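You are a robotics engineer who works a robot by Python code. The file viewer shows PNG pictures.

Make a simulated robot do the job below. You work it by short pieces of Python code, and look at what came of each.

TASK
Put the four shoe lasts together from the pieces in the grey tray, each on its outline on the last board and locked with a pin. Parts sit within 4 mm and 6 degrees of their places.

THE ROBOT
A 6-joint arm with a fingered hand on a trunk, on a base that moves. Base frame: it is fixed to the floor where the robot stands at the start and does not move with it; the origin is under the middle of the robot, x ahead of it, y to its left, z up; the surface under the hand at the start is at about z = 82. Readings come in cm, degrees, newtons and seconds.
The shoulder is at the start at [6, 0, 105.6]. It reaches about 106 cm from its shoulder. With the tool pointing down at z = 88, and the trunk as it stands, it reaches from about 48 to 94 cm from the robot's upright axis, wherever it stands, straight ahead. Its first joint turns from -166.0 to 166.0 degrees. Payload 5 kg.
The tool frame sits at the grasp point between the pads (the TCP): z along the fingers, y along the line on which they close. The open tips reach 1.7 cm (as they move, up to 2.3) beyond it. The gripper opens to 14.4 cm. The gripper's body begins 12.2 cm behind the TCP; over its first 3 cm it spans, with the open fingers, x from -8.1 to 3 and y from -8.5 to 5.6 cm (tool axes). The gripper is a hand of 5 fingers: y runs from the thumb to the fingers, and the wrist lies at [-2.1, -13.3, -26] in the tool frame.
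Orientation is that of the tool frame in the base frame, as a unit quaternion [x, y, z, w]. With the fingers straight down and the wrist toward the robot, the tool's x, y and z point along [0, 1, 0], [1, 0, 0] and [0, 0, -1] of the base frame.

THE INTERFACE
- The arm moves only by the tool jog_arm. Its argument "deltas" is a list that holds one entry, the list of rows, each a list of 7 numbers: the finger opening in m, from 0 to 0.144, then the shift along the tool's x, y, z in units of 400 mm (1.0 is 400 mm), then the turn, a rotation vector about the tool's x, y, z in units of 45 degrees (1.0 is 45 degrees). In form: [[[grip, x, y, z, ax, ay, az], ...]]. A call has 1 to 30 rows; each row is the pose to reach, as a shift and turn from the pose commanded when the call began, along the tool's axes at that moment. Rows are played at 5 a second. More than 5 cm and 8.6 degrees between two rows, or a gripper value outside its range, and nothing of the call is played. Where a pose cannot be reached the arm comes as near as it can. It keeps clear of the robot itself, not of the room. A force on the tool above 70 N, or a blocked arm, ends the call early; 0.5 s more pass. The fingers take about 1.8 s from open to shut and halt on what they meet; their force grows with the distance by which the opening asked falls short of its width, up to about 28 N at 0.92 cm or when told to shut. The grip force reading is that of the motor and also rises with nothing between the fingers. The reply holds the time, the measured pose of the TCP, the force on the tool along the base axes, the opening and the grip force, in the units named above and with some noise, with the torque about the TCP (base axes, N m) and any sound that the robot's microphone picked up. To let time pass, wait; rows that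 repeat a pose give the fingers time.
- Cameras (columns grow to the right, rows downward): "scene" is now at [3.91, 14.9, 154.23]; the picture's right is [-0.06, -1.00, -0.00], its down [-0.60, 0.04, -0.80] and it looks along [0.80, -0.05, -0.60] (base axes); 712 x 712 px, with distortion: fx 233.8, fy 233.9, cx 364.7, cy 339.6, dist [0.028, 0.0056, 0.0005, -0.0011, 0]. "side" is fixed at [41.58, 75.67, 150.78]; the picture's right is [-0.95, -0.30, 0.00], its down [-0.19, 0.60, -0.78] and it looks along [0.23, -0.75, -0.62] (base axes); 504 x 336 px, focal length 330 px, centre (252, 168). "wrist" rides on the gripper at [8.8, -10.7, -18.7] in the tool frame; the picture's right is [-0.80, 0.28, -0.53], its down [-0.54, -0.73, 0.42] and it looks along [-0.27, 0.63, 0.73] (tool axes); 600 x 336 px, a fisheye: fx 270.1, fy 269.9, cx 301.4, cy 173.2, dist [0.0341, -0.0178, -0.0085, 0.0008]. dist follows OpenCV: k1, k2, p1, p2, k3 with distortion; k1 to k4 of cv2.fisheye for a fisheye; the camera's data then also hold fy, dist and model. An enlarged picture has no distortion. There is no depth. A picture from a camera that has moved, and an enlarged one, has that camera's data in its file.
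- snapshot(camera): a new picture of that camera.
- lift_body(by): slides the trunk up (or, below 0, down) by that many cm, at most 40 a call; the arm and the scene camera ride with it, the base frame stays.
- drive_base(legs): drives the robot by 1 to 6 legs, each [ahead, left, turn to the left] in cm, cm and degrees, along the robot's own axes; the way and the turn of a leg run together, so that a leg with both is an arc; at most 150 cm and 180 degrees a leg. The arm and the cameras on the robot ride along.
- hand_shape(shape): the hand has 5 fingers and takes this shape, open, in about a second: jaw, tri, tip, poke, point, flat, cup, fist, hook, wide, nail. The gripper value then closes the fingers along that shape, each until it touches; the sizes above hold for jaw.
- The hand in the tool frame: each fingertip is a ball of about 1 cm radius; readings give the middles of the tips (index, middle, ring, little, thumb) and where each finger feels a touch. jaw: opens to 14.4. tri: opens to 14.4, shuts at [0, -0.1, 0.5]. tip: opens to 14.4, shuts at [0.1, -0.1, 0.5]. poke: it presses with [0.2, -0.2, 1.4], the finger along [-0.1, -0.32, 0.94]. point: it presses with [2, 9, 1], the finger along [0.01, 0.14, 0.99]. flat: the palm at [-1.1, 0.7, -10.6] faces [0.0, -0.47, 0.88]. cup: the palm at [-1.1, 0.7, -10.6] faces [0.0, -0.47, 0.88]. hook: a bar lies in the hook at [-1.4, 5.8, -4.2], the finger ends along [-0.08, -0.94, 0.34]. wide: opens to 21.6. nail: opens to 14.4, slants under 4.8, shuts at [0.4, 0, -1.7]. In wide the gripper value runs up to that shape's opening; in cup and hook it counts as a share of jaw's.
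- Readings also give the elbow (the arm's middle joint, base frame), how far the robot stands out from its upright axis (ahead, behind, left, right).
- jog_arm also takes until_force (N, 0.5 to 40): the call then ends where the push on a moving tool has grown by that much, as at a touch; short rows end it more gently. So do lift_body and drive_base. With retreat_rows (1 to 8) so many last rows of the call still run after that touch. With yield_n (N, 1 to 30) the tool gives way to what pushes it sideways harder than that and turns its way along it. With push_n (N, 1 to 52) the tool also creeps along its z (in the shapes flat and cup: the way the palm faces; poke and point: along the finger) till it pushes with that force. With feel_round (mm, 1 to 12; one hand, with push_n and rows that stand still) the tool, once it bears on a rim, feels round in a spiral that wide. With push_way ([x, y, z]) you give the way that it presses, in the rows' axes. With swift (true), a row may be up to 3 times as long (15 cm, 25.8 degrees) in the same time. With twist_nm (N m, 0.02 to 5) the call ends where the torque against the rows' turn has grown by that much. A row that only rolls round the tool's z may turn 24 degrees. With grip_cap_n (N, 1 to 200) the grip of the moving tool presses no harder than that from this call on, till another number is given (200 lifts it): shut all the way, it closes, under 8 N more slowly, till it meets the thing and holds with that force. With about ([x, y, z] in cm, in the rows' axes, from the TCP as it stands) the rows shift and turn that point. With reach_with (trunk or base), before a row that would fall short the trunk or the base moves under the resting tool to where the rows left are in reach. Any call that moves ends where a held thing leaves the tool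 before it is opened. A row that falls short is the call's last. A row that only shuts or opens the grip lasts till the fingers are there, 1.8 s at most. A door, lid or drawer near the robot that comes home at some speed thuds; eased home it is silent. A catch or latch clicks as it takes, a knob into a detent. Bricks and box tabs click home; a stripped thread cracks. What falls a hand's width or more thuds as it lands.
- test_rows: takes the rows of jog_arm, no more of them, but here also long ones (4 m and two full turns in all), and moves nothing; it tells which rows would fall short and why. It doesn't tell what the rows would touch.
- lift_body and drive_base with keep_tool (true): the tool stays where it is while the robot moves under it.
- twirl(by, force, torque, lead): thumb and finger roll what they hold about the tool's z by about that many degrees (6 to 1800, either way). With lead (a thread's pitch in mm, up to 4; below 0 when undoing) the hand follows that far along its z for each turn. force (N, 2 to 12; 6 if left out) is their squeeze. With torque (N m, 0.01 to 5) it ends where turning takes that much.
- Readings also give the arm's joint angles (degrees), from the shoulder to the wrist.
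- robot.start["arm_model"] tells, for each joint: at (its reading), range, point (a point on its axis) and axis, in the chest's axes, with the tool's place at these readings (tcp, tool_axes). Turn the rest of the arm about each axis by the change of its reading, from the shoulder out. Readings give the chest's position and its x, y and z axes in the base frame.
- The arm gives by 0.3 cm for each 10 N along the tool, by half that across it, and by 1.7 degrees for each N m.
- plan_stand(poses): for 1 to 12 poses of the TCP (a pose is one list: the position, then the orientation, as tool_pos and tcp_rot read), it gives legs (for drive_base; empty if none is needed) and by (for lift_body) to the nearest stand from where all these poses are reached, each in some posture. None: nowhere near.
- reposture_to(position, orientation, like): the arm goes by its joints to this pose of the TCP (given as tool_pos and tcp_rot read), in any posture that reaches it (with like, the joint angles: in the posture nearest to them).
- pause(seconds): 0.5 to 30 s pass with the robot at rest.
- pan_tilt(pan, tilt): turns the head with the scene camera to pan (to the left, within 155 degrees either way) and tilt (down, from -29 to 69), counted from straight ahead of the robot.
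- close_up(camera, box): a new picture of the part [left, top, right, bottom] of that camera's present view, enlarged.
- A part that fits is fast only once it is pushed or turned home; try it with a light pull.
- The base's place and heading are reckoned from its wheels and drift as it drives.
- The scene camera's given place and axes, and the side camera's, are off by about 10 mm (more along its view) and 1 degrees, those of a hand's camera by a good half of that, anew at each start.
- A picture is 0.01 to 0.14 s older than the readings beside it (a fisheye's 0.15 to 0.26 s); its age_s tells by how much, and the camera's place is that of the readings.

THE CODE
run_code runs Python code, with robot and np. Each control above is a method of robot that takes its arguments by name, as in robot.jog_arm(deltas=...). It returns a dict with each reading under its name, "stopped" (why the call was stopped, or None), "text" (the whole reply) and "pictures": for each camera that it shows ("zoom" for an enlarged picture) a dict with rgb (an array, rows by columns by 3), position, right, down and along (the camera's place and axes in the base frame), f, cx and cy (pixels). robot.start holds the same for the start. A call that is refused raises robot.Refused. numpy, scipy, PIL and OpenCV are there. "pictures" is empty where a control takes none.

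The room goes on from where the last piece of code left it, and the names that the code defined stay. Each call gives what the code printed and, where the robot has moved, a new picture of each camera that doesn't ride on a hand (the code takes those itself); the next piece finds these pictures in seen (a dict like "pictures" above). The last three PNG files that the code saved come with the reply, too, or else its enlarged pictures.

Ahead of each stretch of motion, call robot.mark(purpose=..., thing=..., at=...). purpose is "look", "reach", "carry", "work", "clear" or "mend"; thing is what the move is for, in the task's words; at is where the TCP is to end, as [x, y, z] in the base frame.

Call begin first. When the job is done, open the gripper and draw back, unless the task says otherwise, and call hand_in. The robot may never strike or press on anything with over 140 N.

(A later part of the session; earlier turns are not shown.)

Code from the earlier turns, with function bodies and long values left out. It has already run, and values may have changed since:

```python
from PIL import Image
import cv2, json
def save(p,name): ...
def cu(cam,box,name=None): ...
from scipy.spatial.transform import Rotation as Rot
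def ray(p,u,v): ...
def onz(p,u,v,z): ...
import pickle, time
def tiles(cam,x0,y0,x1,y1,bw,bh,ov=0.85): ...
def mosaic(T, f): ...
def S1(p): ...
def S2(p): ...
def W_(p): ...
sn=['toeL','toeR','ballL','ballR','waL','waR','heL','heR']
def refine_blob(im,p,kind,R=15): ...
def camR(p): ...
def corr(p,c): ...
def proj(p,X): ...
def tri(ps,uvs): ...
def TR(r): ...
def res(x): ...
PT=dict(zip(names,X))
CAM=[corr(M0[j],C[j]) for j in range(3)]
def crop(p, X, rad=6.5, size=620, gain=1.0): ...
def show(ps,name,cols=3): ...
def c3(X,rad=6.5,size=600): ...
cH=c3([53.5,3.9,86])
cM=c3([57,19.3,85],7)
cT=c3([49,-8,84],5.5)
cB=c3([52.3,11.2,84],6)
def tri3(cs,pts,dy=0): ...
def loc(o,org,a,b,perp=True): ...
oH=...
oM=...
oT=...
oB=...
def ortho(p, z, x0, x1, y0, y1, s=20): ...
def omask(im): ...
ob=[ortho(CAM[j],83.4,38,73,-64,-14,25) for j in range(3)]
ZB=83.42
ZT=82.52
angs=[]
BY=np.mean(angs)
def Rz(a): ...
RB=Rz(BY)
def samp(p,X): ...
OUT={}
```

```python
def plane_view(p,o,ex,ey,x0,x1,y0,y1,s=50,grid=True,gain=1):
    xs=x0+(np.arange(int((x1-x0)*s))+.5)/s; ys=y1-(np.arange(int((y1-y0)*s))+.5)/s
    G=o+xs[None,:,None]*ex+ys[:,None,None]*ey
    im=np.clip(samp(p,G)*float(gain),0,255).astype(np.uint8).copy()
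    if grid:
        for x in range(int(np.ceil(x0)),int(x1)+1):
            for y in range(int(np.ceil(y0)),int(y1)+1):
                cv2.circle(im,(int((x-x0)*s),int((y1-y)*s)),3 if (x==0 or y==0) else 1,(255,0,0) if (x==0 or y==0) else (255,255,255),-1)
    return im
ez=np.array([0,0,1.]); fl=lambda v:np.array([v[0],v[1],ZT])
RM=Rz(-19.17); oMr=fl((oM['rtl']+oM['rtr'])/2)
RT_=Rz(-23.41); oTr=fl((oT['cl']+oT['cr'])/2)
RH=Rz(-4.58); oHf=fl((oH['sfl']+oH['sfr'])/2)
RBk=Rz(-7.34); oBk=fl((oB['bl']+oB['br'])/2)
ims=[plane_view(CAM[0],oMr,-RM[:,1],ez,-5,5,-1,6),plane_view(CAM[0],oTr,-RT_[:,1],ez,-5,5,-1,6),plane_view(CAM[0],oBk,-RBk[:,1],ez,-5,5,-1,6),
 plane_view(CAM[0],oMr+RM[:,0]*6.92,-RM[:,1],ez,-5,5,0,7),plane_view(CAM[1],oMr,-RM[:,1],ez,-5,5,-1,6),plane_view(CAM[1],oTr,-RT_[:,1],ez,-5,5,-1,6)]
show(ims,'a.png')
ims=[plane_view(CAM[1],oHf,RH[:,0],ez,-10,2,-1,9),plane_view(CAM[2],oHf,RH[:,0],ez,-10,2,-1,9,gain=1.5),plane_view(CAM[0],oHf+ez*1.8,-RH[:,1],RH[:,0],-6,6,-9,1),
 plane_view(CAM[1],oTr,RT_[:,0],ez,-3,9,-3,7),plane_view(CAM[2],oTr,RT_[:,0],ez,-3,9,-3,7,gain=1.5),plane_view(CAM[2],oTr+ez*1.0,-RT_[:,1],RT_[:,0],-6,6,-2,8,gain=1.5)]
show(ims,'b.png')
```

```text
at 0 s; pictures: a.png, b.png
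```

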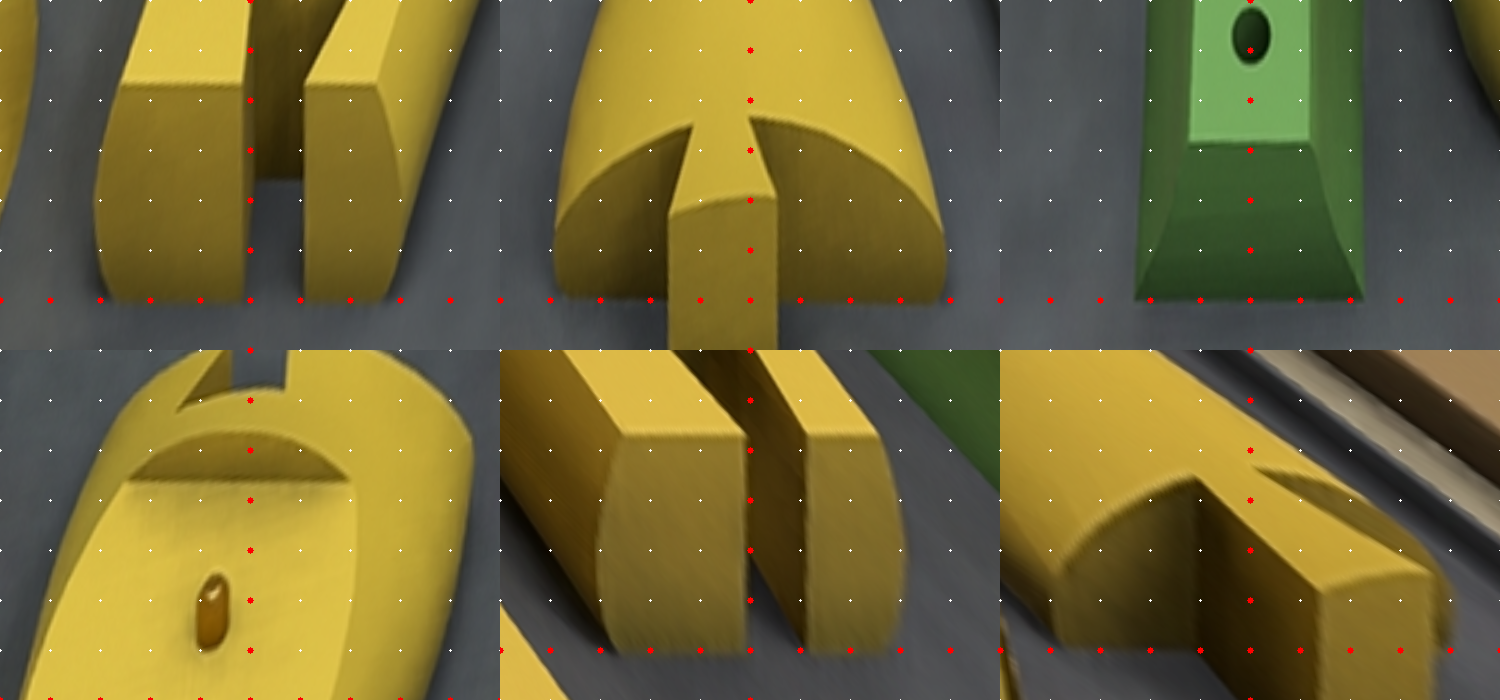

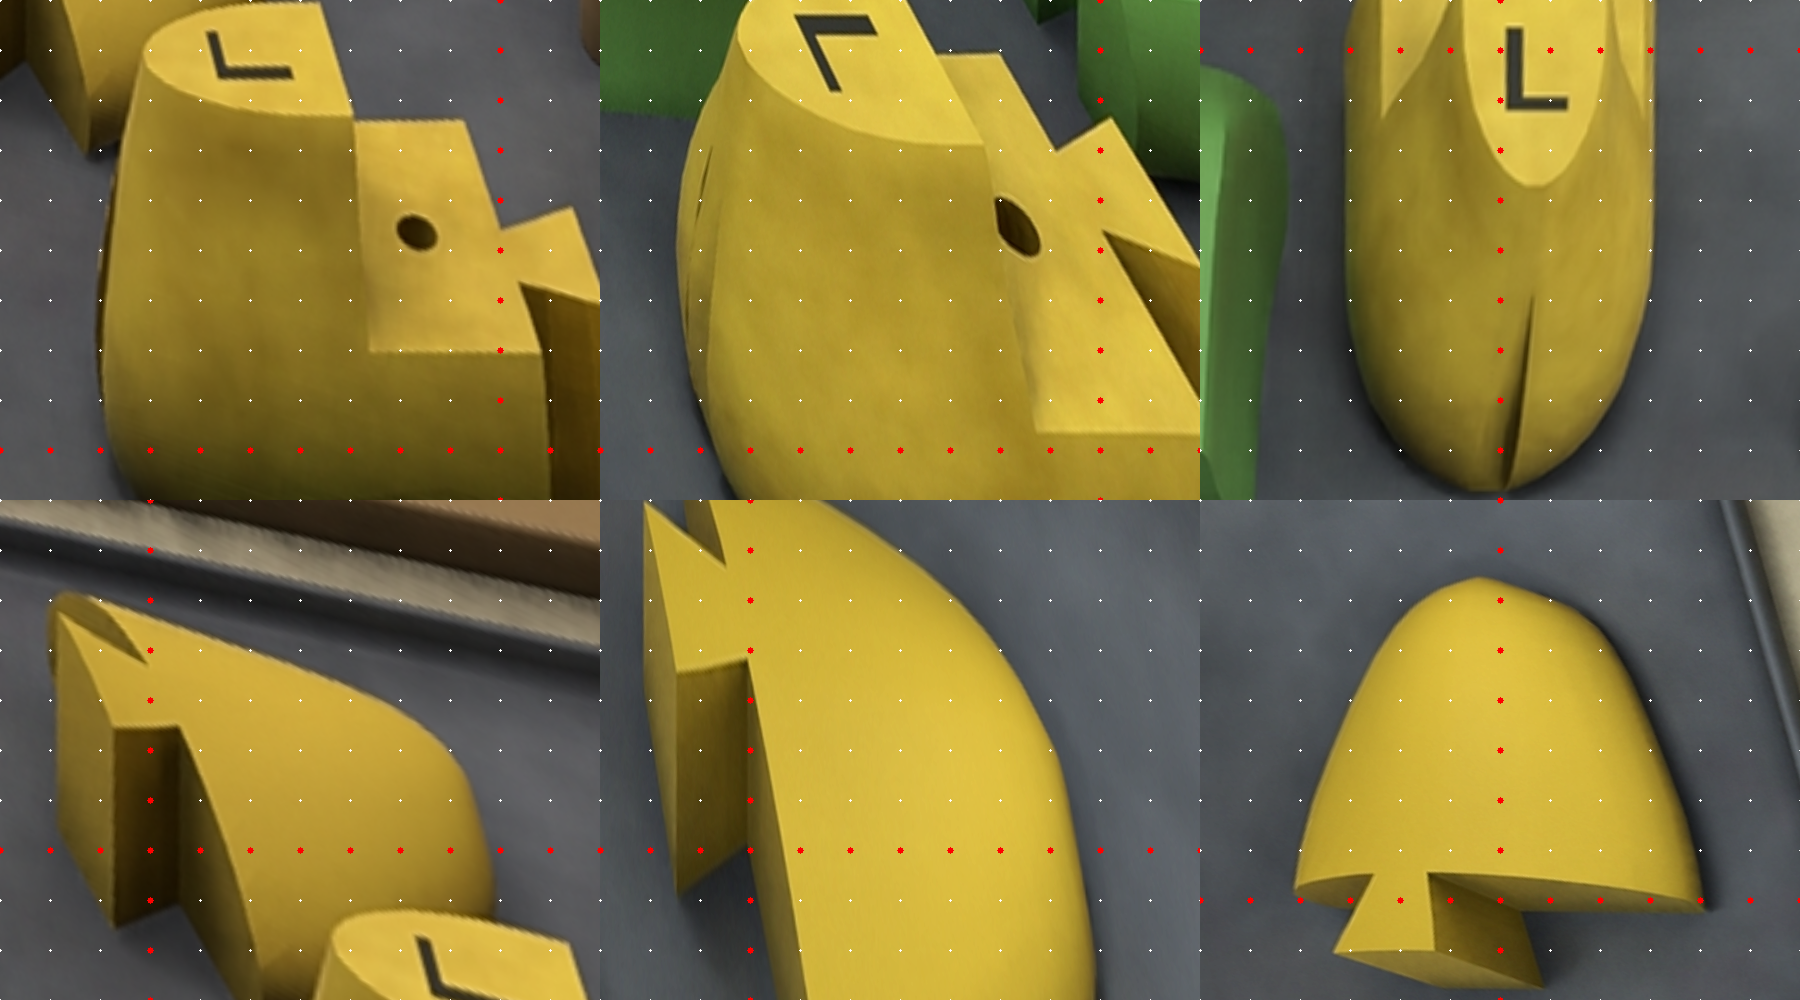

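```python
src=r'''
import numpy as np, cv2
from scipy.spatial.transform import Rotation as Rot
from scipy.optimize import least_squares
from scipy.ndimage import map_coordinates, gaussian_filter1d
LL={'37':24.55,'34':22.35}
_t=np.array([0,.025,.05,.075,.1,.125,.15,.2,.33,.375,.425,.475,.525,.575,.625,.66,.7,.74,.775,.825,.875,.925,.95,.975,1])
_W=np.array([0,1.62,2.26,2.64,2.84,2.99,3.06,3.09,3.1,3.15,3.25,3.44,3.66,3.86,4.07,4.12,4.1,3.97,3.87,3.53,3.04,2.48,2.1,1.58,0])
_yc=np.array([0,0,0,0,0,0,0,0,0,0,.01,.05,.1,.16,.24,.3,.36,.42,.47,.53,.57,.59,.59,.59,.59])
def hw_(t,z):  # size-37 units
    H=np.interp(t,[0,.02,.04,.48,.55,.61,.68,.74,.85,.95,1],[4,6,7.87,7.87,6.6,5.37,4.25,3.68,3.0,2.3,1.3]); u=z/H
    a=np.interp(u,[0,.06,.13,.25,.38,.555,.7,.85,1],[.887,.945,.98,1,.955,.823,.66,.52,.42])
    b=np.interp(u,[0,.14,.27,.41,.54,.68,.815,.95,1],[.965,.99,1,.965,.88,.74,.55,.27,0])
    k=np.clip((t-.42)/(.6-.42),0,1)
    return np.where((u<0)|(u>1)|(t<0)|(t>1),-1,np.interp(t,_t,_W)*(a*(1-k)+b*k))
def defaults(sz):
    s=LL[sz]/24.55
    d=dict(s=s,xf=8.08*s,hs=4.37*s,ht=7.87*s,tn=.56,tw=1.04,tl=1.6,to=.5*s,ws=2.55*s,xc=3.3*s,wc=1.31*s,xh=1.65*s,rh=.39,
     lm=9.95*s,sn=.63,sw=1.105,sl=1.57,fo=.97*s,xs=6.92*s,wss=2.25*s,ys=.22*s,hss=5.37*s,xp=4.71*s,yp=.2*s,
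     w0=2.75*s,w1=3.05*s,w2=3.1*s,w3=2.9*s, fy=.42*s,f0=3.81*s,f1=3.92*s,f2=3.55*s,f3=2.35*s,fh=3.68*s,fr=.4*s,
     m1=2.55*s,m2=2.8*s,m3=2.8*s,mc=.1*s,b1=1.35*s,b2=1.4*s,bc=.04*s,k1=1.9*s,bh=1.55*s,bl=10.1*s,c1=1.3*s,c2=1.05*s,cl=3.87*s,gap=.06)
    return d
def seg(a,b,n=None):
    a=np.array(a,float);b=np.array(b,float)
    u=np.linspace(.1,.9,n or 7)[:,None]; return a+(b-a)*u
def poly(xs,ys,q): return np.polyval(np.polyfit(xs,ys,len(xs)-1),q)
def edges(kind,d):
    # right-hand (R) version; origin: rear end of the outline, z=0 sole
    E=[]; s=d['s']; xf=d['xf']; hs=d['hs']; ht=d['ht']
    def side(x):
        z=np.linspace(.25,hs-.25,10); w=poly(np.array([0,.25,.5,.75,1])*hs,[d['w0'],d['w1'],d['w2'],d['w3'],d['ws']],z)
        for g in (1,-1): E.append(np.c_[np.full(10,x),g*w,z])
    def ftop(y):
        return np.interp(np.abs(y-d['fy']),np.linspace(0,4,41),fprof[0])
    yy=np.linspace(0,4,41)
    zz=poly(np.array([0,1.3*s,d['f3'],d['f2']])**2,[d['fh'],d['fh']-d.get('fq',.26*s),2.85*s,1.85*s],yy**2); fprof=[zz]
    def fface(x,y0,y1):
        for a,b in ((y1+.15,d['fy']+d['f2']),(y0-.15,d['fy']-d['f2'])):
            y=np.linspace(a,b,9); E.append(np.c_[np.full(9,x),y,ftop(y)])
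        z=np.linspace(.2,1.6*s,5); w=poly([0,.9*s,1.85*s],[d['f0'],d['f1'],d['f2']],z)
        for g in (1,-1): E.append(np.c_[np.full(5,x),d['fy']+g*w,z])
        E.append(seg([x,y1,0],[x,d['fy']+d['f0'],0])); E.append(seg([x,y0,0],[x,d['fy']-d['f0'],0]))
    def cone(x):
        z=np.linspace(hs+.25,ht-.25,8); w=poly([hs,(hs+ht)/2,ht],[d['ws'],d['k1'],d['wc']],z)
        for g in (1,-1): E.append(np.c_[np.full(8,x),g*w,z])
    def circ(x,y,z,r):
        a=np.linspace(0,2*np.pi,13)[:-1]; E.append(np.c_[x+r*np.cos(a),y+r*np.sin(a),np.full(12,z)])
    def topside(x0,z):
        xm=xf+d['gap']; x=np.linspace(x0+.3,xm+d['xs']-.3,14); X=xm+np.array([0,.25,.5,.75,1])*d['xs']
        w=np.where(x<xm,d['ws'],poly(X,[d['ws'],d['m1'],d['m2'],d['m3'],d['wss']],x)); u=np.clip((x-xm)/d['xs'],0,1)
        c=d['ys']*u**2+(d['mc']-d['ys']*.25)*4*u*u*(1-u)*2
        for g in (1,-1): E.append(np.c_[x,c+g*w,np.full(14,z)])
    if kind=='H':
        y=-d['to']
        for g in (1,-1):
            n=np.array([xf,y+g*d['tn'],0]); t=np.array([xf+d['tl'],y+g*d['tw'],0]); h=np.array([0,0,hs])
            E+=[seg(n+h,t+h),seg(n,t,4),seg(t,t+h,9),seg(n+h,[xf,g*d['ws'],hs]),seg([xf,g*d['ws'],hs],[xf-d['xc'],g*d['ws'],hs],9)]
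            u=np.linspace(.08,.92,10); w=np.sqrt(1-u**2)*poly([0,.4,.8],[d['wc'],d['c1']/np.sqrt(.84),d['c2']/.6*.75],u)
            E.append(np.c_[xf-d['xc']-u*d['cl'],g*w,np.full(10,ht)])
        E+=[seg([xf+d['tl'],y-d['tw'],z],[xf+d['tl'],y+d['tw'],z]) for z in (0,hs)]
        E.append(seg([xf-d['xc'],-d['wc'],ht],[xf-d['xc'],d['wc'],ht])); circ(xf-d['xh'],0,hs,d['rh']); side(xf); cone(xf-d['xc'])
    if kind=='M':
        x=xf+d['gap']; y=-d['to']; x2=x+d['lm']; y2=d['fo']; h=np.array([0,0,hs])
        for g in (1,-1):
            n=np.array([x,y+g*d['sn'],0]); t=np.array([x+d['sl'],y+g*d['sw'],0])
            E+=[seg(n+h,t+h),seg(n,n+h,9),seg(n+h,[x,g*d['ws'],hs]),seg(n,[x,g*d['w0'],0])]
            n=np.array([x2,y2+g*d['sn'],0]); t=np.array([x2-d['sl'],y2+g*d['sw'],0])
            nt=n+[0,0,ftop(n[1])]; tt=t+[0,0,ftop(t[1])+d['fr']]
            E+=[seg(nt,tt),seg(n,nt,7)]
        E.append(seg([x+d['sl'],y-d['sw'],hs],[x+d['sl'],y+d['sw'],hs]))
        yq=np.linspace(y2-d['sw']*.8,y2+d['sw']*.8,6); E.append(np.c_[np.full(6,x2-d['sl']),yq,ftop(yq)+d['fr']+d.get('fr2',0)])
        E.append(seg([x+d['xs'],d['ys']-d['wss'],hs],[x+d['xs'],d['ys']+d['wss'],hs],9))
        u=np.linspace(-.85,.85,10); E.append(np.c_[np.full(10,x+d['xs']),d['ys']+u*d['wss'],hs+(d['hss']-hs)*(1-u*u)])
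        side(x); fface(x2,y2-d['sn'],y2+d['sn']); topside(x,hs)
    if kind=='T':
        x=xf+2*d['gap']+d['lm']; y=d['fo']
        for g in (1,-1):
            n=np.array([x,y+g*d['tn'],0]); t=np.array([x-d['tl'],y+g*d['tw'],0]); nt=n+[0,0,ftop(n[1])]; tt=t+[0,0,ftop(t[1])+d['fr']]
            E+=[seg(nt,tt),seg(n,t,5),seg(t,tt,10)]
        E.append(seg([x-d['tl'],y-d['tw'],0],[x-d['tl'],y+d['tw'],0]))
        yq=np.linspace(y-d['tw']*.8,y+d['tw']*.8,7); E.append(np.c_[np.full(7,x-d['tl']),yq,ftop(yq)+d['fr']+d.get('fr2',0)])
        fface(x,y-d['tn'],y+d['tn'])
    if kind=='B':
        x=xf-d['xh']-d['bh']
        E+=[seg([x,-d['wc'],ht],[x,d['wc'],ht]),seg([x,-d['ws'],hs],[x,d['ws'],hs],10)]
        cone(x); circ(xf-d['xh'],0,ht,d['rh']); topside(x,hs)
        u=np.linspace(.04,1,12); w=poly([0,.5,1],[d['wc'],d['b1'],d['b2']],u)
        for g in (1,-1): E.append(np.c_[x+u*6.2*s,d['bc']*u**3+g*w,np.full(12,ht)])
    return E
def inside(kind,d,P,m=0.12):
    s=d['s']; x,y,z=P[...,0],P[...,1],P[...,2]; t=x/(24.55*s); xf=d['xf']; x2=xf+d['lm']+d['gap']*1.5
    b=(np.abs(y-np.interp(t,_t,_yc)*s)<hw_(t,(z+np.where(z>2*s,m,0))/s)*s-m)&(z>m)
    def dove(x0,sg,yc,mm): 
        u=(x-x0)*sg; return (u>-1)&(u<1.6+mm)&(np.abs(y-yc)<.58+np.clip(u,0,9)*.3+mm)
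    if kind=='H': return b&((x<xf-m)|dove(xf,1,-d['to'],-m))&((z<d['hs']-m)|(x<xf-d['xc']-m))
    if kind=='M': return b&(x>xf+m)&(x<x2-m)&~dove(xf,1,-d['to'],m)&~dove(x2,-1,d['fo'],m)&((z<d['hs']-m)|(x>xf+d['xs']+m))
    if kind=='T': return b&((x>x2+m)|dove(x2,-1,d['fo'],-m))
    if kind=='B': return b&(x>xf-d['xc']+.1+m)&(x<xf+d['xs']-m)&(z>d['hs']+m)
'''
open('lastmodel.py','w').write(src); exec(src,globals())
DM={sz:defaults(sz) for sz in LL}
for d in DM.values(): d['fq']=.26*d['s']; d['fr2']=0.
class Part:
    def __init__(s,name,kind,sz,hand,p,R): s.name=name;s.kind=kind;s.sz=sz;s.hand=hand;s.p=np.array(p,float);s.R=np.array(R,float)
    @property
    def mir(s): return np.array([1,1. if s.hand=='R' else -1,1])
    def E(s,d=None):
        E=edges(s.kind,d or DM[s.sz]); P=np.vstack(E)*s.mir
        return P
    def Tn(s): return np.vstack([np.gradient(e,axis=0) for e in edges(s.kind,DM[s.sz])])*s.mir
    def w(s,P): return s.p+np.asarray(P)@s.R.T
    def ins(s,X,m=.12): return inside(s.kind,DM[s.sz],((X-s.p)@s.R)*s.mir,m)
    def cen(s):
        k=DM[s.sz]['s']; return np.array({'H':[4.8,0,3.5],'M':[13,0,2.2],'T':[20.3,.5,1.6],'B':[9.8,0,6]}[s.kind])*k*s.mir
    def copy(s): return Part(s.name,s.kind,s.sz,s.hand,s.p,s.R)
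    def desc(s):
        e=Rot.from_matrix(s.R).as_euler('ZYX',degrees=True); return '%s %s%s%s c=%s ypr=%s'%(s.name,s.kind,s.sz,s.hand,s.w(s.cen()).round(2),e.round(2))
def visible(X,view,occ):
    d=view['position']-X; d/=np.linalg.norm(d,axis=1)[:,None]
    Q=X[:,None,:]+d[:,None,:]*np.r_[np.arange(.1,3,.1),np.arange(3,14,.25)][None,:,None]
    v=np.ones(len(X),bool)
    for o in occ:
        if np.linalg.norm(o.w(o.cen())-X.mean(0))<22: v&=~o.ins(Q).any(1)
    return v
def prep(view):
    if 'fl' not in view:
        im=view['rgb'].astype(np.float32); view['fl']=cv2.GaussianBlur(im,(0,0),.7)
        h=cv2.cvtColor(view['rgb'],cv2.COLOR_RGB2HSV).astype(int)
        view['mg']=((h[...,0]>35)&(h[...,0]<75)&(h[...,1]>60)).astype(np.float32); view['my']=((h[...,0]>15)&(h[...,0]<35)&(h[...,1]>130)).astype(np.float32)
def match(view,X,T,vis,rng,sz=None,thr=2.5):
    prep(view); uv=proj(view,X); Tn=T/np.linalg.norm(T,axis=1)[:,None]; t=proj(view,X+Tn*.05)-uv; tl=np.linalg.norm(t,axis=1); t/=tl[:,None]+1e-9; n=np.c_[-t[:,1],t[:,0]]
    # px per cm across the edge
    d=X-view['position']; dist=np.linalg.norm(d,axis=1); w=np.cross(d/dist[:,None],Tn); wl=np.linalg.norm(w,axis=1); w/=wl[:,None]+1e-9
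    ppc=np.abs(((proj(view,X+w*.05)-uv)*n).sum(1))/.05
    H,Wd=view['rgb'].shape[:2]; ok=vis&(wl>.25)&(uv[:,0]>6)&(uv[:,0]<Wd-6)&(uv[:,1]>6)&(uv[:,1]<H-6)
    st=.02; ks=np.arange(-rng-.1,rng+.1+1e-6,st)
    pr=0
    for a in (-.1,-.05,0,.05,.1):
        q=uv[:,None,:]+n[:,None,:]*(ks[None,:,None]*ppc[:,None,None])+(t*(tl/.05*a)[:,None])[:,None,:]
        q=q.astype(np.float32); pr=pr+cv2.remap(view['fl'],q[...,0],q[...,1],cv2.INTER_LINEAR)/5
    g=gaussian_filter1d(pr,1.2,axis=1,order=1)/(pr.mean(2,keepdims=True)+30)*100; g=np.linalg.norm(g,axis=2)
    pk=np.zeros_like(g); pk[:,1:-1]=np.where((g[:,1:-1]>=g[:,:-2])&(g[:,1:-1]>g[:,2:]),g[:,1:-1],0); pk[:,np.abs(ks)>rng]=0
    sc=np.minimum(pk,12)*np.exp(-.5*(ks/(rng*.7))**2); i=np.clip(sc.argmax(1),1,len(ks)-2); r=np.arange(len(X))
    a,b,c=g[r,i-1],g[r,i],g[r,i+1]; off=ks[i]+st*np.clip(.5*(a-c)/(a-2*b+c-1e-9),-.5,.5)
    ok&=pk[r,i]>thr
    m=uv+n*(off*ppc)[:,None]
    if sz:
        M=view['mg' if sz=='34' else 'my']; q=(m[:,None,:]+n[:,None,:]*(np.array([-.1,.1])[None,:,None]*ppc[:,None,None])).astype(np.float32)
        ok&=cv2.remap(M,q[...,0],q[...,1],cv2.INTER_LINEAR).max(1)>.5
    return dict(i=np.where(ok)[0],m=m[ok],n=n[ok]/ppc[ok,None],w=np.clip(b[ok]/8,.3,1))
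def draw(view,parts,occ=None,rad=None,size=600,gain=1):
    c=np.mean([q.w(q.cen()) for q in parts],0); v=crop(view,c,rad or 7,size,gain); im=v['rgb'].copy()
    for q in parts:
        X=q.w(q.E()); X=X[visible(X,view,occ or parts)]
        for u in proj(v,X): cv2.circle(im,(int(u[0]*8),int(u[1]*8)),12,(255,0,0),-1,cv2.LINE_AA,3)
    return im
def mk(name,kind,sz,hand,loc,world,yaw):
    q=Part(name,kind,sz,hand,[0,0,0],Rz(yaw)); q.p=np.array([world[0],world[1],0])-q.R@(np.array([loc[0],loc[1],0])*q.mir); q.p[2]=ZT-(DM[sz]['hs'] if kind=='B' else 0); return q
def ang(a,b,z):  # scene sc1 coords, left and right points of a cross edge
    A=onz(CAM[0],*S1(a),z);B=onz(CAM[0],*S1(b),z); d=A-B; return (A+B)/2,np.degrees(np.arctan2(d[1],d[0]))-90
PARTS={}
for n,sz,h,a,b in [('HyL','37','L',(849,408),(954,408)),('HyR','37','R',(484,58),(515,58)),('HgL','34','L',(424,211),(462,212)),('HgR','34','R',(920,79),(954,79))]:
    d=DM[sz]; c,y=ang(a,b,ZT+d['hs']); PARTS[n]=mk(n,'H',sz,h,(d['xf'],0) if n=='HyL' else (d['xf']+1.6,-d['to']),c,y)
for n,sz,h,a,b in [('My2','37','R',(497,480),(608,503)),('My1','37','L',(722,176),(821,180)),('Mg1','34','R',(726,375),(824,378)),('Mg2','34','L',(109,545),(215,547))]:
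    d=DM[sz]; c,y=ang(a,b,ZT+d['hs']); PARTS[n]=mk(n,'M',sz,h,(d['xf']+.06,0),c,y)
for n,sz,h,a,b in [('Ty2','37','R',(1088,636),(1133,647)),('Ty1','37','L',(933,398),(973,399)),('Tg1','34','L',(616,208),(650,210))]:
    d=DM[sz]; c,y=ang(a,b,ZT); PARTS[n]=mk(n,'T',sz,h,(d['xf']+.12+d['lm']-1.6,d['fo']),c,y)
d=DM['34']; A=onz(CAM[1],592,818,ZT);B=onz(CAM[1],633,834,ZT); dd=A-B
PARTS['Tg2']=mk('Tg2','T','34','R',(d['xf']+.12+d['lm']-1.6,d['fo']),(A+B)/2,np.degrees(np.arctan2(dd[1],dd[0]))-90)
for n,sz,h,a,b in [('Bg1','34','R',(282,210),(358,212)),('By1','37','R',(209,388),(301,390)),('By2','37','L',(319,613),(427,618)),('Bg2','34','L',(708,623),(807,627))]:
    d=DM[sz]; c,y=ang(a,b,ZT); PARTS[n]=mk(n,'B',sz,h,(d['xf']-d['xh']-d['bh'],0),c,y)
for q in PARTS.values(): print(q.desc())
def overview(j,name,box):
    im=CAM[j]['rgb'].copy()
    for q in PARTS.values():
        X=q.w(q.E()); X=X[visible(X,CAM[j],list(PARTS.values()))]
        for u in proj(CAM[j],X): cv2.circle(im,(int(u[0]*8),int(u[1]*8)),10,(255,0,0),-1,cv2.LINE_AA,3)
    Image.fromarray(im[box[1]:box[3],box[0]:box[2]]).save(name)
overview(1,'a.png',(100,350,1320,1380))
```

```text
HyL H37L c=[53.31  4.03 86.02] ypr=[-4.54  0.    0.  ]
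HyR H37R c=[80.19 25.35 86.02] ypr=[-4.62  0.    0.  ]
HgL H34L c=[67.72 27.27 85.71] ypr=[-6.66  0.    0.  ]
HgR H34R c=[76.77 -1.55 85.71] ypr=[-4.62  0.    0.  ]
My2 M37R c=[57.74 19.36 84.72] ypr=[-17.87   0.     0.  ]
My1 M37L c=[77.92  7.96 84.72] ypr=[-7.88  0.    0.  ]
Mg1 M34R c=[63.71  9.23 84.52] ypr=[-6.74  0.    0.  ]
Mg2 M34L c=[56.27 38.24 84.52] ypr=[-5.73  0.    0.  ]
Ty2 T37R c=[49.53 -6.24 84.12] ypr=[-19.99   0.     0.  ]
Ty1 T37L c=[64.17  0.24 84.12] ypr=[-6.32  0.    0.  ]
Tg1 T34L c=[79.21 16.46 83.98] ypr=[-9.24  0.    0.  ]
Tg2 T34R c=[71.02 17.73 83.98] ypr=[-98.7   0.    0. ]
Bg1 B34R c=[81.41 34.63 84.  ] ypr=[-6.66  0.    0.  ]
By1 B37R c=[68.83 36.46 84.15] ypr=[-6.08  0.    0.  ]
By2 B37L c=[55.03 28.82 84.15] ypr=[-7.37  0.    0.  ]
Bg2 B34L c=[52.71 11.05 84.  ] ypr=[-7.02  0.    0.  ]
at 0 s; pictures: a.png
```

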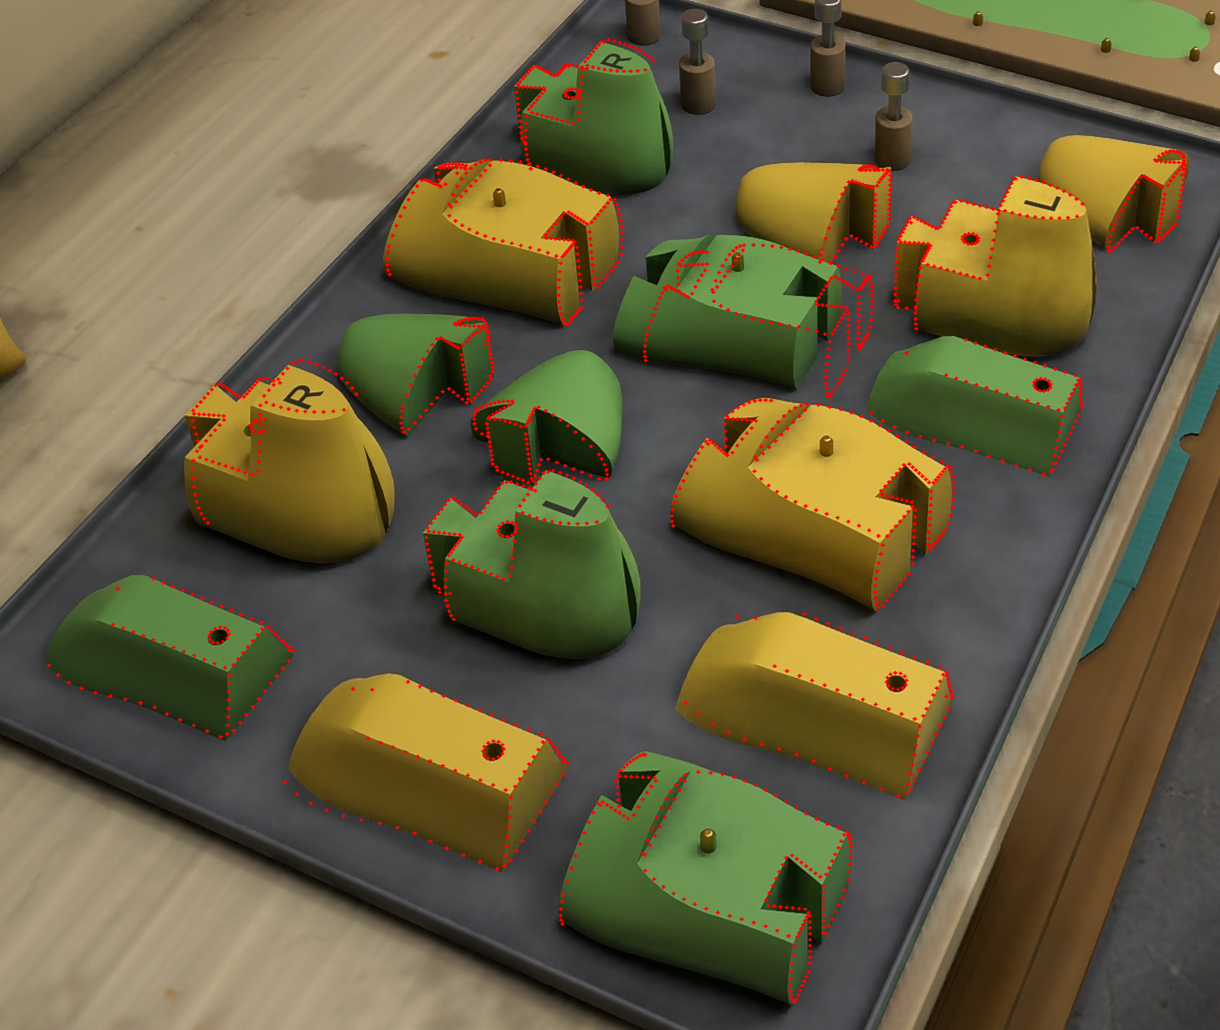

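```python
d=DM['34']; c,y=ang((726,349),(824,352),ZT+d['hs']); PARTS['Mg1']=mk('Mg1','M','34','R',(d['xf']+.06,0),c,y)
def moved(q,x):
    c=q.w(q.cen()); dR=Rot.from_rotvec(np.radians(x[3:6])).as_matrix(); r=q.copy(); r.R=dR@q.R; r.p=c+x[:3]+dR@(q.p-c); return r
def rres(view,X,m): return ((proj(view,X[m['i']])-m['m'])*m['n']).sum(1)*m['w']
def fitpart(q,views,occ=(),rngs=(.4,.25,.12,.08),sig=(1,1,1,5,5,10),verbose=False):
    q0=q.copy(); P=q.E(); T=q.Tn(); x=np.zeros(6)
    for rg in rngs:
        c=moved(q0,x); X=c.w(P); oc=[c]+[o for o in occ if o.name!=q.name]
        ms=[match(v,X,T@c.R.T,visible(X,v,oc),rg,q.sz) for v in views]
        def f(x):
            X=moved(q0,x).w(P); return np.concatenate([rres(v,X,m)/.03 for v,m in zip(views,ms)]+[x/np.array(sig)])
        s=least_squares(f,x,loss='cauchy',f_scale=max(rg/.03/4,1)); x=s.x
    r=s.fun[:-6]*.03; c=moved(q0,x); c.q=(len(r),round(float(np.median(np.abs(r))),3),round(float((np.abs(r)<.03).mean()),2)); return c
FLAT=(1,1,.003,.01,.01,10)
for n in PARTS: PARTS[n]=fitpart(PARTS[n],CAM,list(PARTS.values()),sig=FLAT); print(PARTS[n].desc(),PARTS[n].q)
for n in ['Bg1','Bg2','By1','By2']:
    q=PARTS[n].copy(); q.hand='L' if q.hand=='R' else 'R'; q=fitpart(q,CAM,list(PARTS.values()),sig=FLAT); print('alt',q.desc(),q.q)
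```

```text
HyL H37L c=[53.31  4.08 86.05] ypr=[-4.67 -0.   -0.  ] (339, 0.015, 0.79)
HyR H37R c=[80.4  25.72 85.99] ypr=[-7.46 -0.    0.  ] (277, 0.015, 0.77)
HgL H34L c=[67.75 27.36 85.71] ypr=[-6.81 -0.    0.  ] (333, 0.014, 0.76)
HgR H34R c=[76.89 -1.25 85.73] ypr=[-8.02  0.   -0.  ] (267, 0.017, 0.84)
My2 M37R c=[57.78 19.48 84.76] ypr=[-19.17  -0.51   0.17] (494, 0.018, 0.71)
My1 M37L c=[78.05  8.07 84.76] ypr=[-7.38 -0.55  0.07] (460, 0.016, 0.77)
Mg1 M34R c=[65.36  9.07 84.6 ] ypr=[-6.99 -0.96  0.12] (477, 0.021, 0.61)
Mg2 M34L c=[56.27 38.29 84.64] ypr=[-7.97 -1.12  0.13] (298, 0.024, 0.62)
Ty2 T37R c=[49.47 -6.37 84.17] ypr=[-24.12   0.    -0.  ] (235, 0.017, 0.8)
Ty1 T37L c=[64.15  0.29 84.15] ypr=[-7.35  0.   -0.  ] (221, 0.02, 0.64)
Tg1 T34L c=[79.14 16.58 83.98] ypr=[-7.26  0.    0.  ] (200, 0.017, 0.81)
Tg2 T34R c=[71.18 17.84 84.01] ypr=[-93.59  -0.    -0.  ] (168, 0.017, 0.7)
Bg1 B34R c=[81.42 34.64 83.93] ypr=[-7.75 -0.   -0.  ] (246, 0.012, 0.85)
By1 B37R c=[68.81 36.41 84.09] ypr=[-7.73 -0.   -0.  ] (186, 0.014, 0.77)
By2 B37L c=[55.02 28.96 84.15] ypr=[-6.98 -0.    0.  ] (152, 0.014, 0.7)
Bg2 B34L c=[52.72 11.09 84.  ] ypr=[-7.05  0.   -0.  ] (245, 0.013, 0.8)
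alt Bg1 B34L c=[81.43 34.68 83.93] ypr=[-7.2 -0.  -0. ] (231, 0.012, 0.82)
alt Bg2 B34R c=[52.72 11.06 84.01] ypr=[-7.66  0.   -0.  ] (231, 0.01, 0.82)
alt By1 B37L c=[68.82 36.45 84.09] ypr=[-7.08 -0.    0.  ] (192, 0.015, 0.8)
alt By2 B37R c=[55.01 28.9  84.13] ypr=[-7.85 -0.   -0.  ] (168, 0.016, 0.73)
at 0 s; pictures: none, as the robot has not moved
```

```python
def irls(f,x,npri,c,it=6,eps=1e-3):
    for _ in range(it):
        r=f(x); w=np.ones(len(r)); k=len(r)-npri; w[:k]=1/(1+(r[:k]/c)**2)
        J=np.stack([(f(x+eps*e)-r)/eps for e in np.eye(len(x))],1)
        A=J.T@(J*w[:,None]); dx=-np.linalg.solve(A,J.T@(w*r)); x=x+dx
        if np.abs(dx).max()<2e-3: break
    return x,f(x),A
def fitpart(q,views,occ=(),rngs=(.4,.25,.12,.08),sig=(1,1,1,5,5,10)):
    q0=q.copy(); P=q.E(); T=q.Tn(); x=np.zeros(6)
    for rg in rngs:
        c=moved(q0,x); X=c.w(P); oc=[c]+[o for o in occ if o.name!=q.name]
        ms=[match(v,X,T@c.R.T,visible(X,v,oc),rg,q.sz) for v in views]
        def f(x):
            X=moved(q0,x).w(P); return np.concatenate([rres(v,X,m)/.05 for v,m in zip(views,ms)]+[x/np.array(sig)])
        x,r,A=irls(f,x,6,max(rg/4,.02)/.05)
    r=r[:-6]*.05; c=moved(q0,x); c.q=([len(m['i']) for m in ms],round(float(np.median(np.abs(r))),3),round(float((np.abs(r)<.03).mean()),2),np.sqrt(np.diag(np.linalg.inv(A))).round(2).tolist()); return c
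def flatten(q,z):
    c=q.w(q.cen()); q.R=Rz(Rot.from_matrix(q.R).as_euler('ZYX',degrees=True)[0]); q.p=c-q.R@q.cen(); q.p[2]=z-(DM[q.sz]['hs'] if q.kind=='B' else 0)
def fitshape(sz,keys,names,rngs=(.2,.12,.08),views=None):
    views=views or CAM
    d0=dict(DM[sz]); qs=[PARTS[n] for n in names]; nk=len(keys)
    for rg in rngs:
        qs=[PARTS[n] for n in names]; dc=dict(DM[sz])
        ms=[]
        for q in qs:
            X=q.w(q.E()); ms.append([match(v,X,q.Tn()@q.R.T,visible(X,v,list(PARTS.values())),rg,sz) for v in views])
        def un(x):
            d=dict(dc); 
            for k,v in zip(keys,x): d[k]=dc[k]+v
            o=[]
            for i,q in enumerate(qs):
                y=x[nk+3*i:nk+3*i+3]; o.append(moved(q,np.array([y[0],y[1],x[-1]-(d['hs']-dc['hs'] if q.kind=='B' else 0),0,0,y[2]])))
            return d,o
        def f(x):
            d,o=un(x); r=[]
            for q,m in zip(o,ms):
                X=q.w(q.E(d)); r+=[rres(v,X,mm)/.04 for v,mm in zip(views,m)]
            return np.concatenate(r+[np.array([d[k]-d0[k] for k in keys])/.15,x[nk:]/5])
        x,r,A=irls(f,np.zeros(nk+3*len(qs)+1),nk+3*len(qs)+1,max(rg/4,.02)/.04,it=4)
        d,o=un(x); DM[sz].update(d)
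        for q in o: PARTS[q.name]=q
    print(sz,'med',np.median(np.abs(r))*.04,{k:(round(d0[k],2),round(DM[sz][k],2)) for k in keys}, 'z',o[0].p[2])
for q in PARTS.values(): flatten(q,ZT)
keys=[k for k in DM['37'] if k not in ('s','xf','gap','xp','yp','bl','f2','f3')]
t0=time.time()
for sz in ['37','34']: fitshape(sz,keys,[n for n,q in PARTS.items() if q.sz==sz]); print(time.time()-t0)
for q in PARTS.values(): print(q.desc())
```

```text
37 med 0.00936961207028864 {'hs': (4.37, np.float64(4.36)), 'ht': (7.87, np.float64(7.82)), 'tn': (0.56, np.float64(0.56)), 'tw': (1.04, np.float64(1.07)), 'tl': (1.6, np.float64(1.59)), 'to': (0.5, np.float64(0.51)), 'ws': (2.55, np.float64(2.55)), 'xc': (3.3, np.float64(3.29)), 'wc': (1.31, np.float64(1.34)), 'xh': (1.65, np.float64(1.69)), 'rh': (0.39, np.float64(0.36)), 'lm': (9.95, np.float64(10.01)), 'sn': (0.63, np.float64(0.6)), 'sw': (1.1, np.float64(1.09)), 'sl': (1.57, np.float64(1.58)), 'fo': (0.97, np.float64(0.98)), 'xs': (6.92, np.float64(6.95)), 'wss': (2.25, np.float64(2.29)), 'ys': (0.22, np.float64(0.21)), 'hss': (5.37, np.float64(5.39)), 'w0': (2.75, np.float64(2.7)), 'w1': (3.05, np.float64(3.04)), 'w2': (3.1, np.float64(3.07)), 'w3': (2.9, np.float64(2.9)), 'fy': (0.42, np.float64(0.41)), 'f0': (3.81, np.float64(3.71)), 'f1': (3.92, np.float64(3.94)), 'fh': (3.68, np.float64(3.67)), 'fr': (0.4, np.float64(0.68)), 'm1': (2.55, np.float64(2.65)), 'm2': (2.8, np.float64(2.84)), 'm3': (2.8, np.float64(2.84)), 'mc': (0.1, np.float64(0.04)), 'b1': (1.35, np.float64(1.33)), 'b2': (1.4, np.float64(1.44)), 'bc': (0.04, np.float64(-0.0)), 'k1': (1.9, np.float64(1.82)), 'bh': (1.55, np.float64(1.56)), 'c1': (1.3, np.float64(1.27)), 'c2': (1.05, np.float64(1.17)), 'cl': (3.87, np.float64(3.82)), 'fq': (0.26, np.float64(0.27)),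 'fr2': (0.0, np.float64(-0.01))} z 82.52956351065463
15.231589794158936
34 med 0.0090274143962 {'hs': (3.98, np.float64(4.0)), 'ht': (7.16, np.float64(7.18)), 'tn': (0.56, np.float64(0.57)), 'tw': (1.04, np.float64(1.06)), 'tl': (1.6, np.float64(1.58)), 'to': (0.46, np.float64(0.52)), 'ws': (2.32, np.float64(2.33)), 'xc': (3.0, np.float64(3.01)), 'wc': (1.19, np.float64(1.22)), 'xh': (1.5, np.float64(1.55)), 'rh': (0.39, np.float64(0.36)), 'lm': (9.06, np.float64(9.18)), 'sn': (0.63, np.float64(0.6)), 'sw': (1.1, np.float64(1.09)), 'sl': (1.57, np.float64(1.57)), 'fo': (0.88, np.float64(0.97)), 'xs': (6.3, np.float64(6.37)), 'wss': (2.05, np.float64(2.09)), 'ys': (0.2, np.float64(0.2)), 'hss': (4.89, np.float64(4.93)), 'w0': (2.5, np.float64(2.47)), 'w1': (2.78, np.float64(2.77)), 'w2': (2.82, np.float64(2.81)), 'w3': (2.64, np.float64(2.65)), 'fy': (0.38, np.float64(0.39)), 'f0': (3.47, np.float64(3.4)), 'f1': (3.57, np.float64(3.6)), 'fh': (3.35, np.float64(3.34)), 'fr': (0.36, np.float64(0.68)), 'm1': (2.32, np.float64(2.43)), 'm2': (2.55, np.float64(2.59)), 'm3': (2.55, np.float64(2.6)), 'mc': (0.09, np.float64(0.04)), 'b1': (1.23, np.float64(1.22)), 'b2': (1.27, np.float64(1.31)), 'bc': (0.04, np.float64(0.01)), 'k1': (1.73, np.float64(1.66)), 'bh': (1.41, np.float64(1.43)), 'c1': (1.18, np.float64(1.17)), 'c2': (0.96, np.float64(1.07)), 'cl': (3.52, np.float64(3.52)), 'fq': (0.24, np.float64(0.22)), 'fr2': (0.0, np.float64(-0.01))} z 82.52174823177762
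28.84026288986206
HyL H37L c=[53.33  4.07 86.03] ypr=[-4.58  0.    0.  ]
HyR H37R c=[80.39 25.72 86.03] ypr=[-7.17  0.    0.  ]
HgL H34L c=[67.74 27.35 85.71] ypr=[-7.28  0.    0.  ]
HgR H34R c=[76.9  -1.25 85.71] ypr=[-7.29  0.    0.  ]
My2 M37R c=[57.77 19.49 84.73] ypr=[-19.24   0.     0.  ]
My1 M37L c=[78.04  8.06 84.73] ypr=[-7.45  0.    0.  ]
Mg1 M34R c=[65.33  9.1  84.52] ypr=[-7.38  0.    0.  ]
Mg2 M34L c=[56.24 38.28 84.52] ypr=[-7.39  0.    0.  ]
Ty2 T37R c=[49.42 -6.36 84.13] ypr=[-24.12   0.     0.  ]
Ty1 T37L c=[64.1   0.3  84.13] ypr=[-7.36  0.    0.  ]
Tg1 T34L c=[79.02 16.68 83.98] ypr=[-7.39  0.    0.  ]
Tg2 T34R c=[71.12 17.97 83.98] ypr=[-93.53   0.     0.  ]
Bg1 B34R c=[81.44 34.67 83.98] ypr=[-7.39  0.    0.  ]
By1 B37R c=[68.85 36.42 84.17] ypr=[-7.48  0.    0.  ]
By2 B37L c=[55.07 28.92 84.17] ypr=[-7.34  0.    0.  ]
Bg2 B34L c=[52.78 11.07 83.98] ypr=[-7.4  0.   0. ]
at 0 s; pictures: none, as the robot has not moved
```

```python
for n in ['Bg1','Bg2','By1','By2']:
    for h in 'LR':
        q=PARTS[n].copy(); q.hand=h; q=fitpart(q,CAM,list(PARTS.values()),rngs=(.3,.2,.12,.12),sig=FLAT); print(q.desc(),q.q[:3])
ims=[]
for n in ['Bg1','Bg2','By1','By2']:
    for h in 'LR':
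        q=PARTS[n].copy(); q.hand=h; ims.append(draw(CAM[0],[q],rad=5,size=450))
show(ims,'a.png',4)
pc=[onz(CAM[0],*S1(p),ZT) for p in [(1109,148),(1046,215),(1137,294),(1067,378)]]
cP=c3(pc[3]+[0,0,3.],4); show(cP,'b.png'); print(np.round(pc,2))
```

```text
Bg1 B34L c=[81.44 34.68 83.98] ypr=[-7.09 -0.    0.  ] ([88, 82, 75], 0.015, 0.74)
Bg1 B34R c=[81.44 34.66 83.98] ypr=[-7.4 -0.  -0. ] ([92, 84, 75], 0.015, 0.76)
Bg2 B34L c=[52.78 11.07 83.98] ypr=[-7.41  0.   -0.  ] ([93, 82, 73], 0.007, 0.96)
Bg2 B34R c=[52.78 11.05 83.98] ypr=[-7.57  0.   -0.  ] ([87, 78, 75], 0.008, 0.93)
By1 B37L c=[68.85 36.42 84.17] ypr=[-7.45 -0.   -0.  ] ([89, 85, 23], 0.01, 0.92)
By1 B37R c=[68.85 36.42 84.17] ypr=[-7.51 -0.   -0.  ] ([86, 81, 24], 0.011, 0.89)
By2 B37L c=[55.07 28.92 84.17] ypr=[-7.34  0.   -0.  ] ([87, 70, 2], 0.006, 0.9)
By2 B37R c=[55.07 28.92 84.17] ypr=[-7.42  0.   -0.  ] ([92, 74, 2], 0.006, 0.92)
[[ 78.55 -12.91  82.52]
 [ 73.2   -7.73  82.52]
 [ 66.73 -11.42  82.52]
 [ 61.24  -6.11  82.52]]
at 0 s; pictures: a.png, b.png
```

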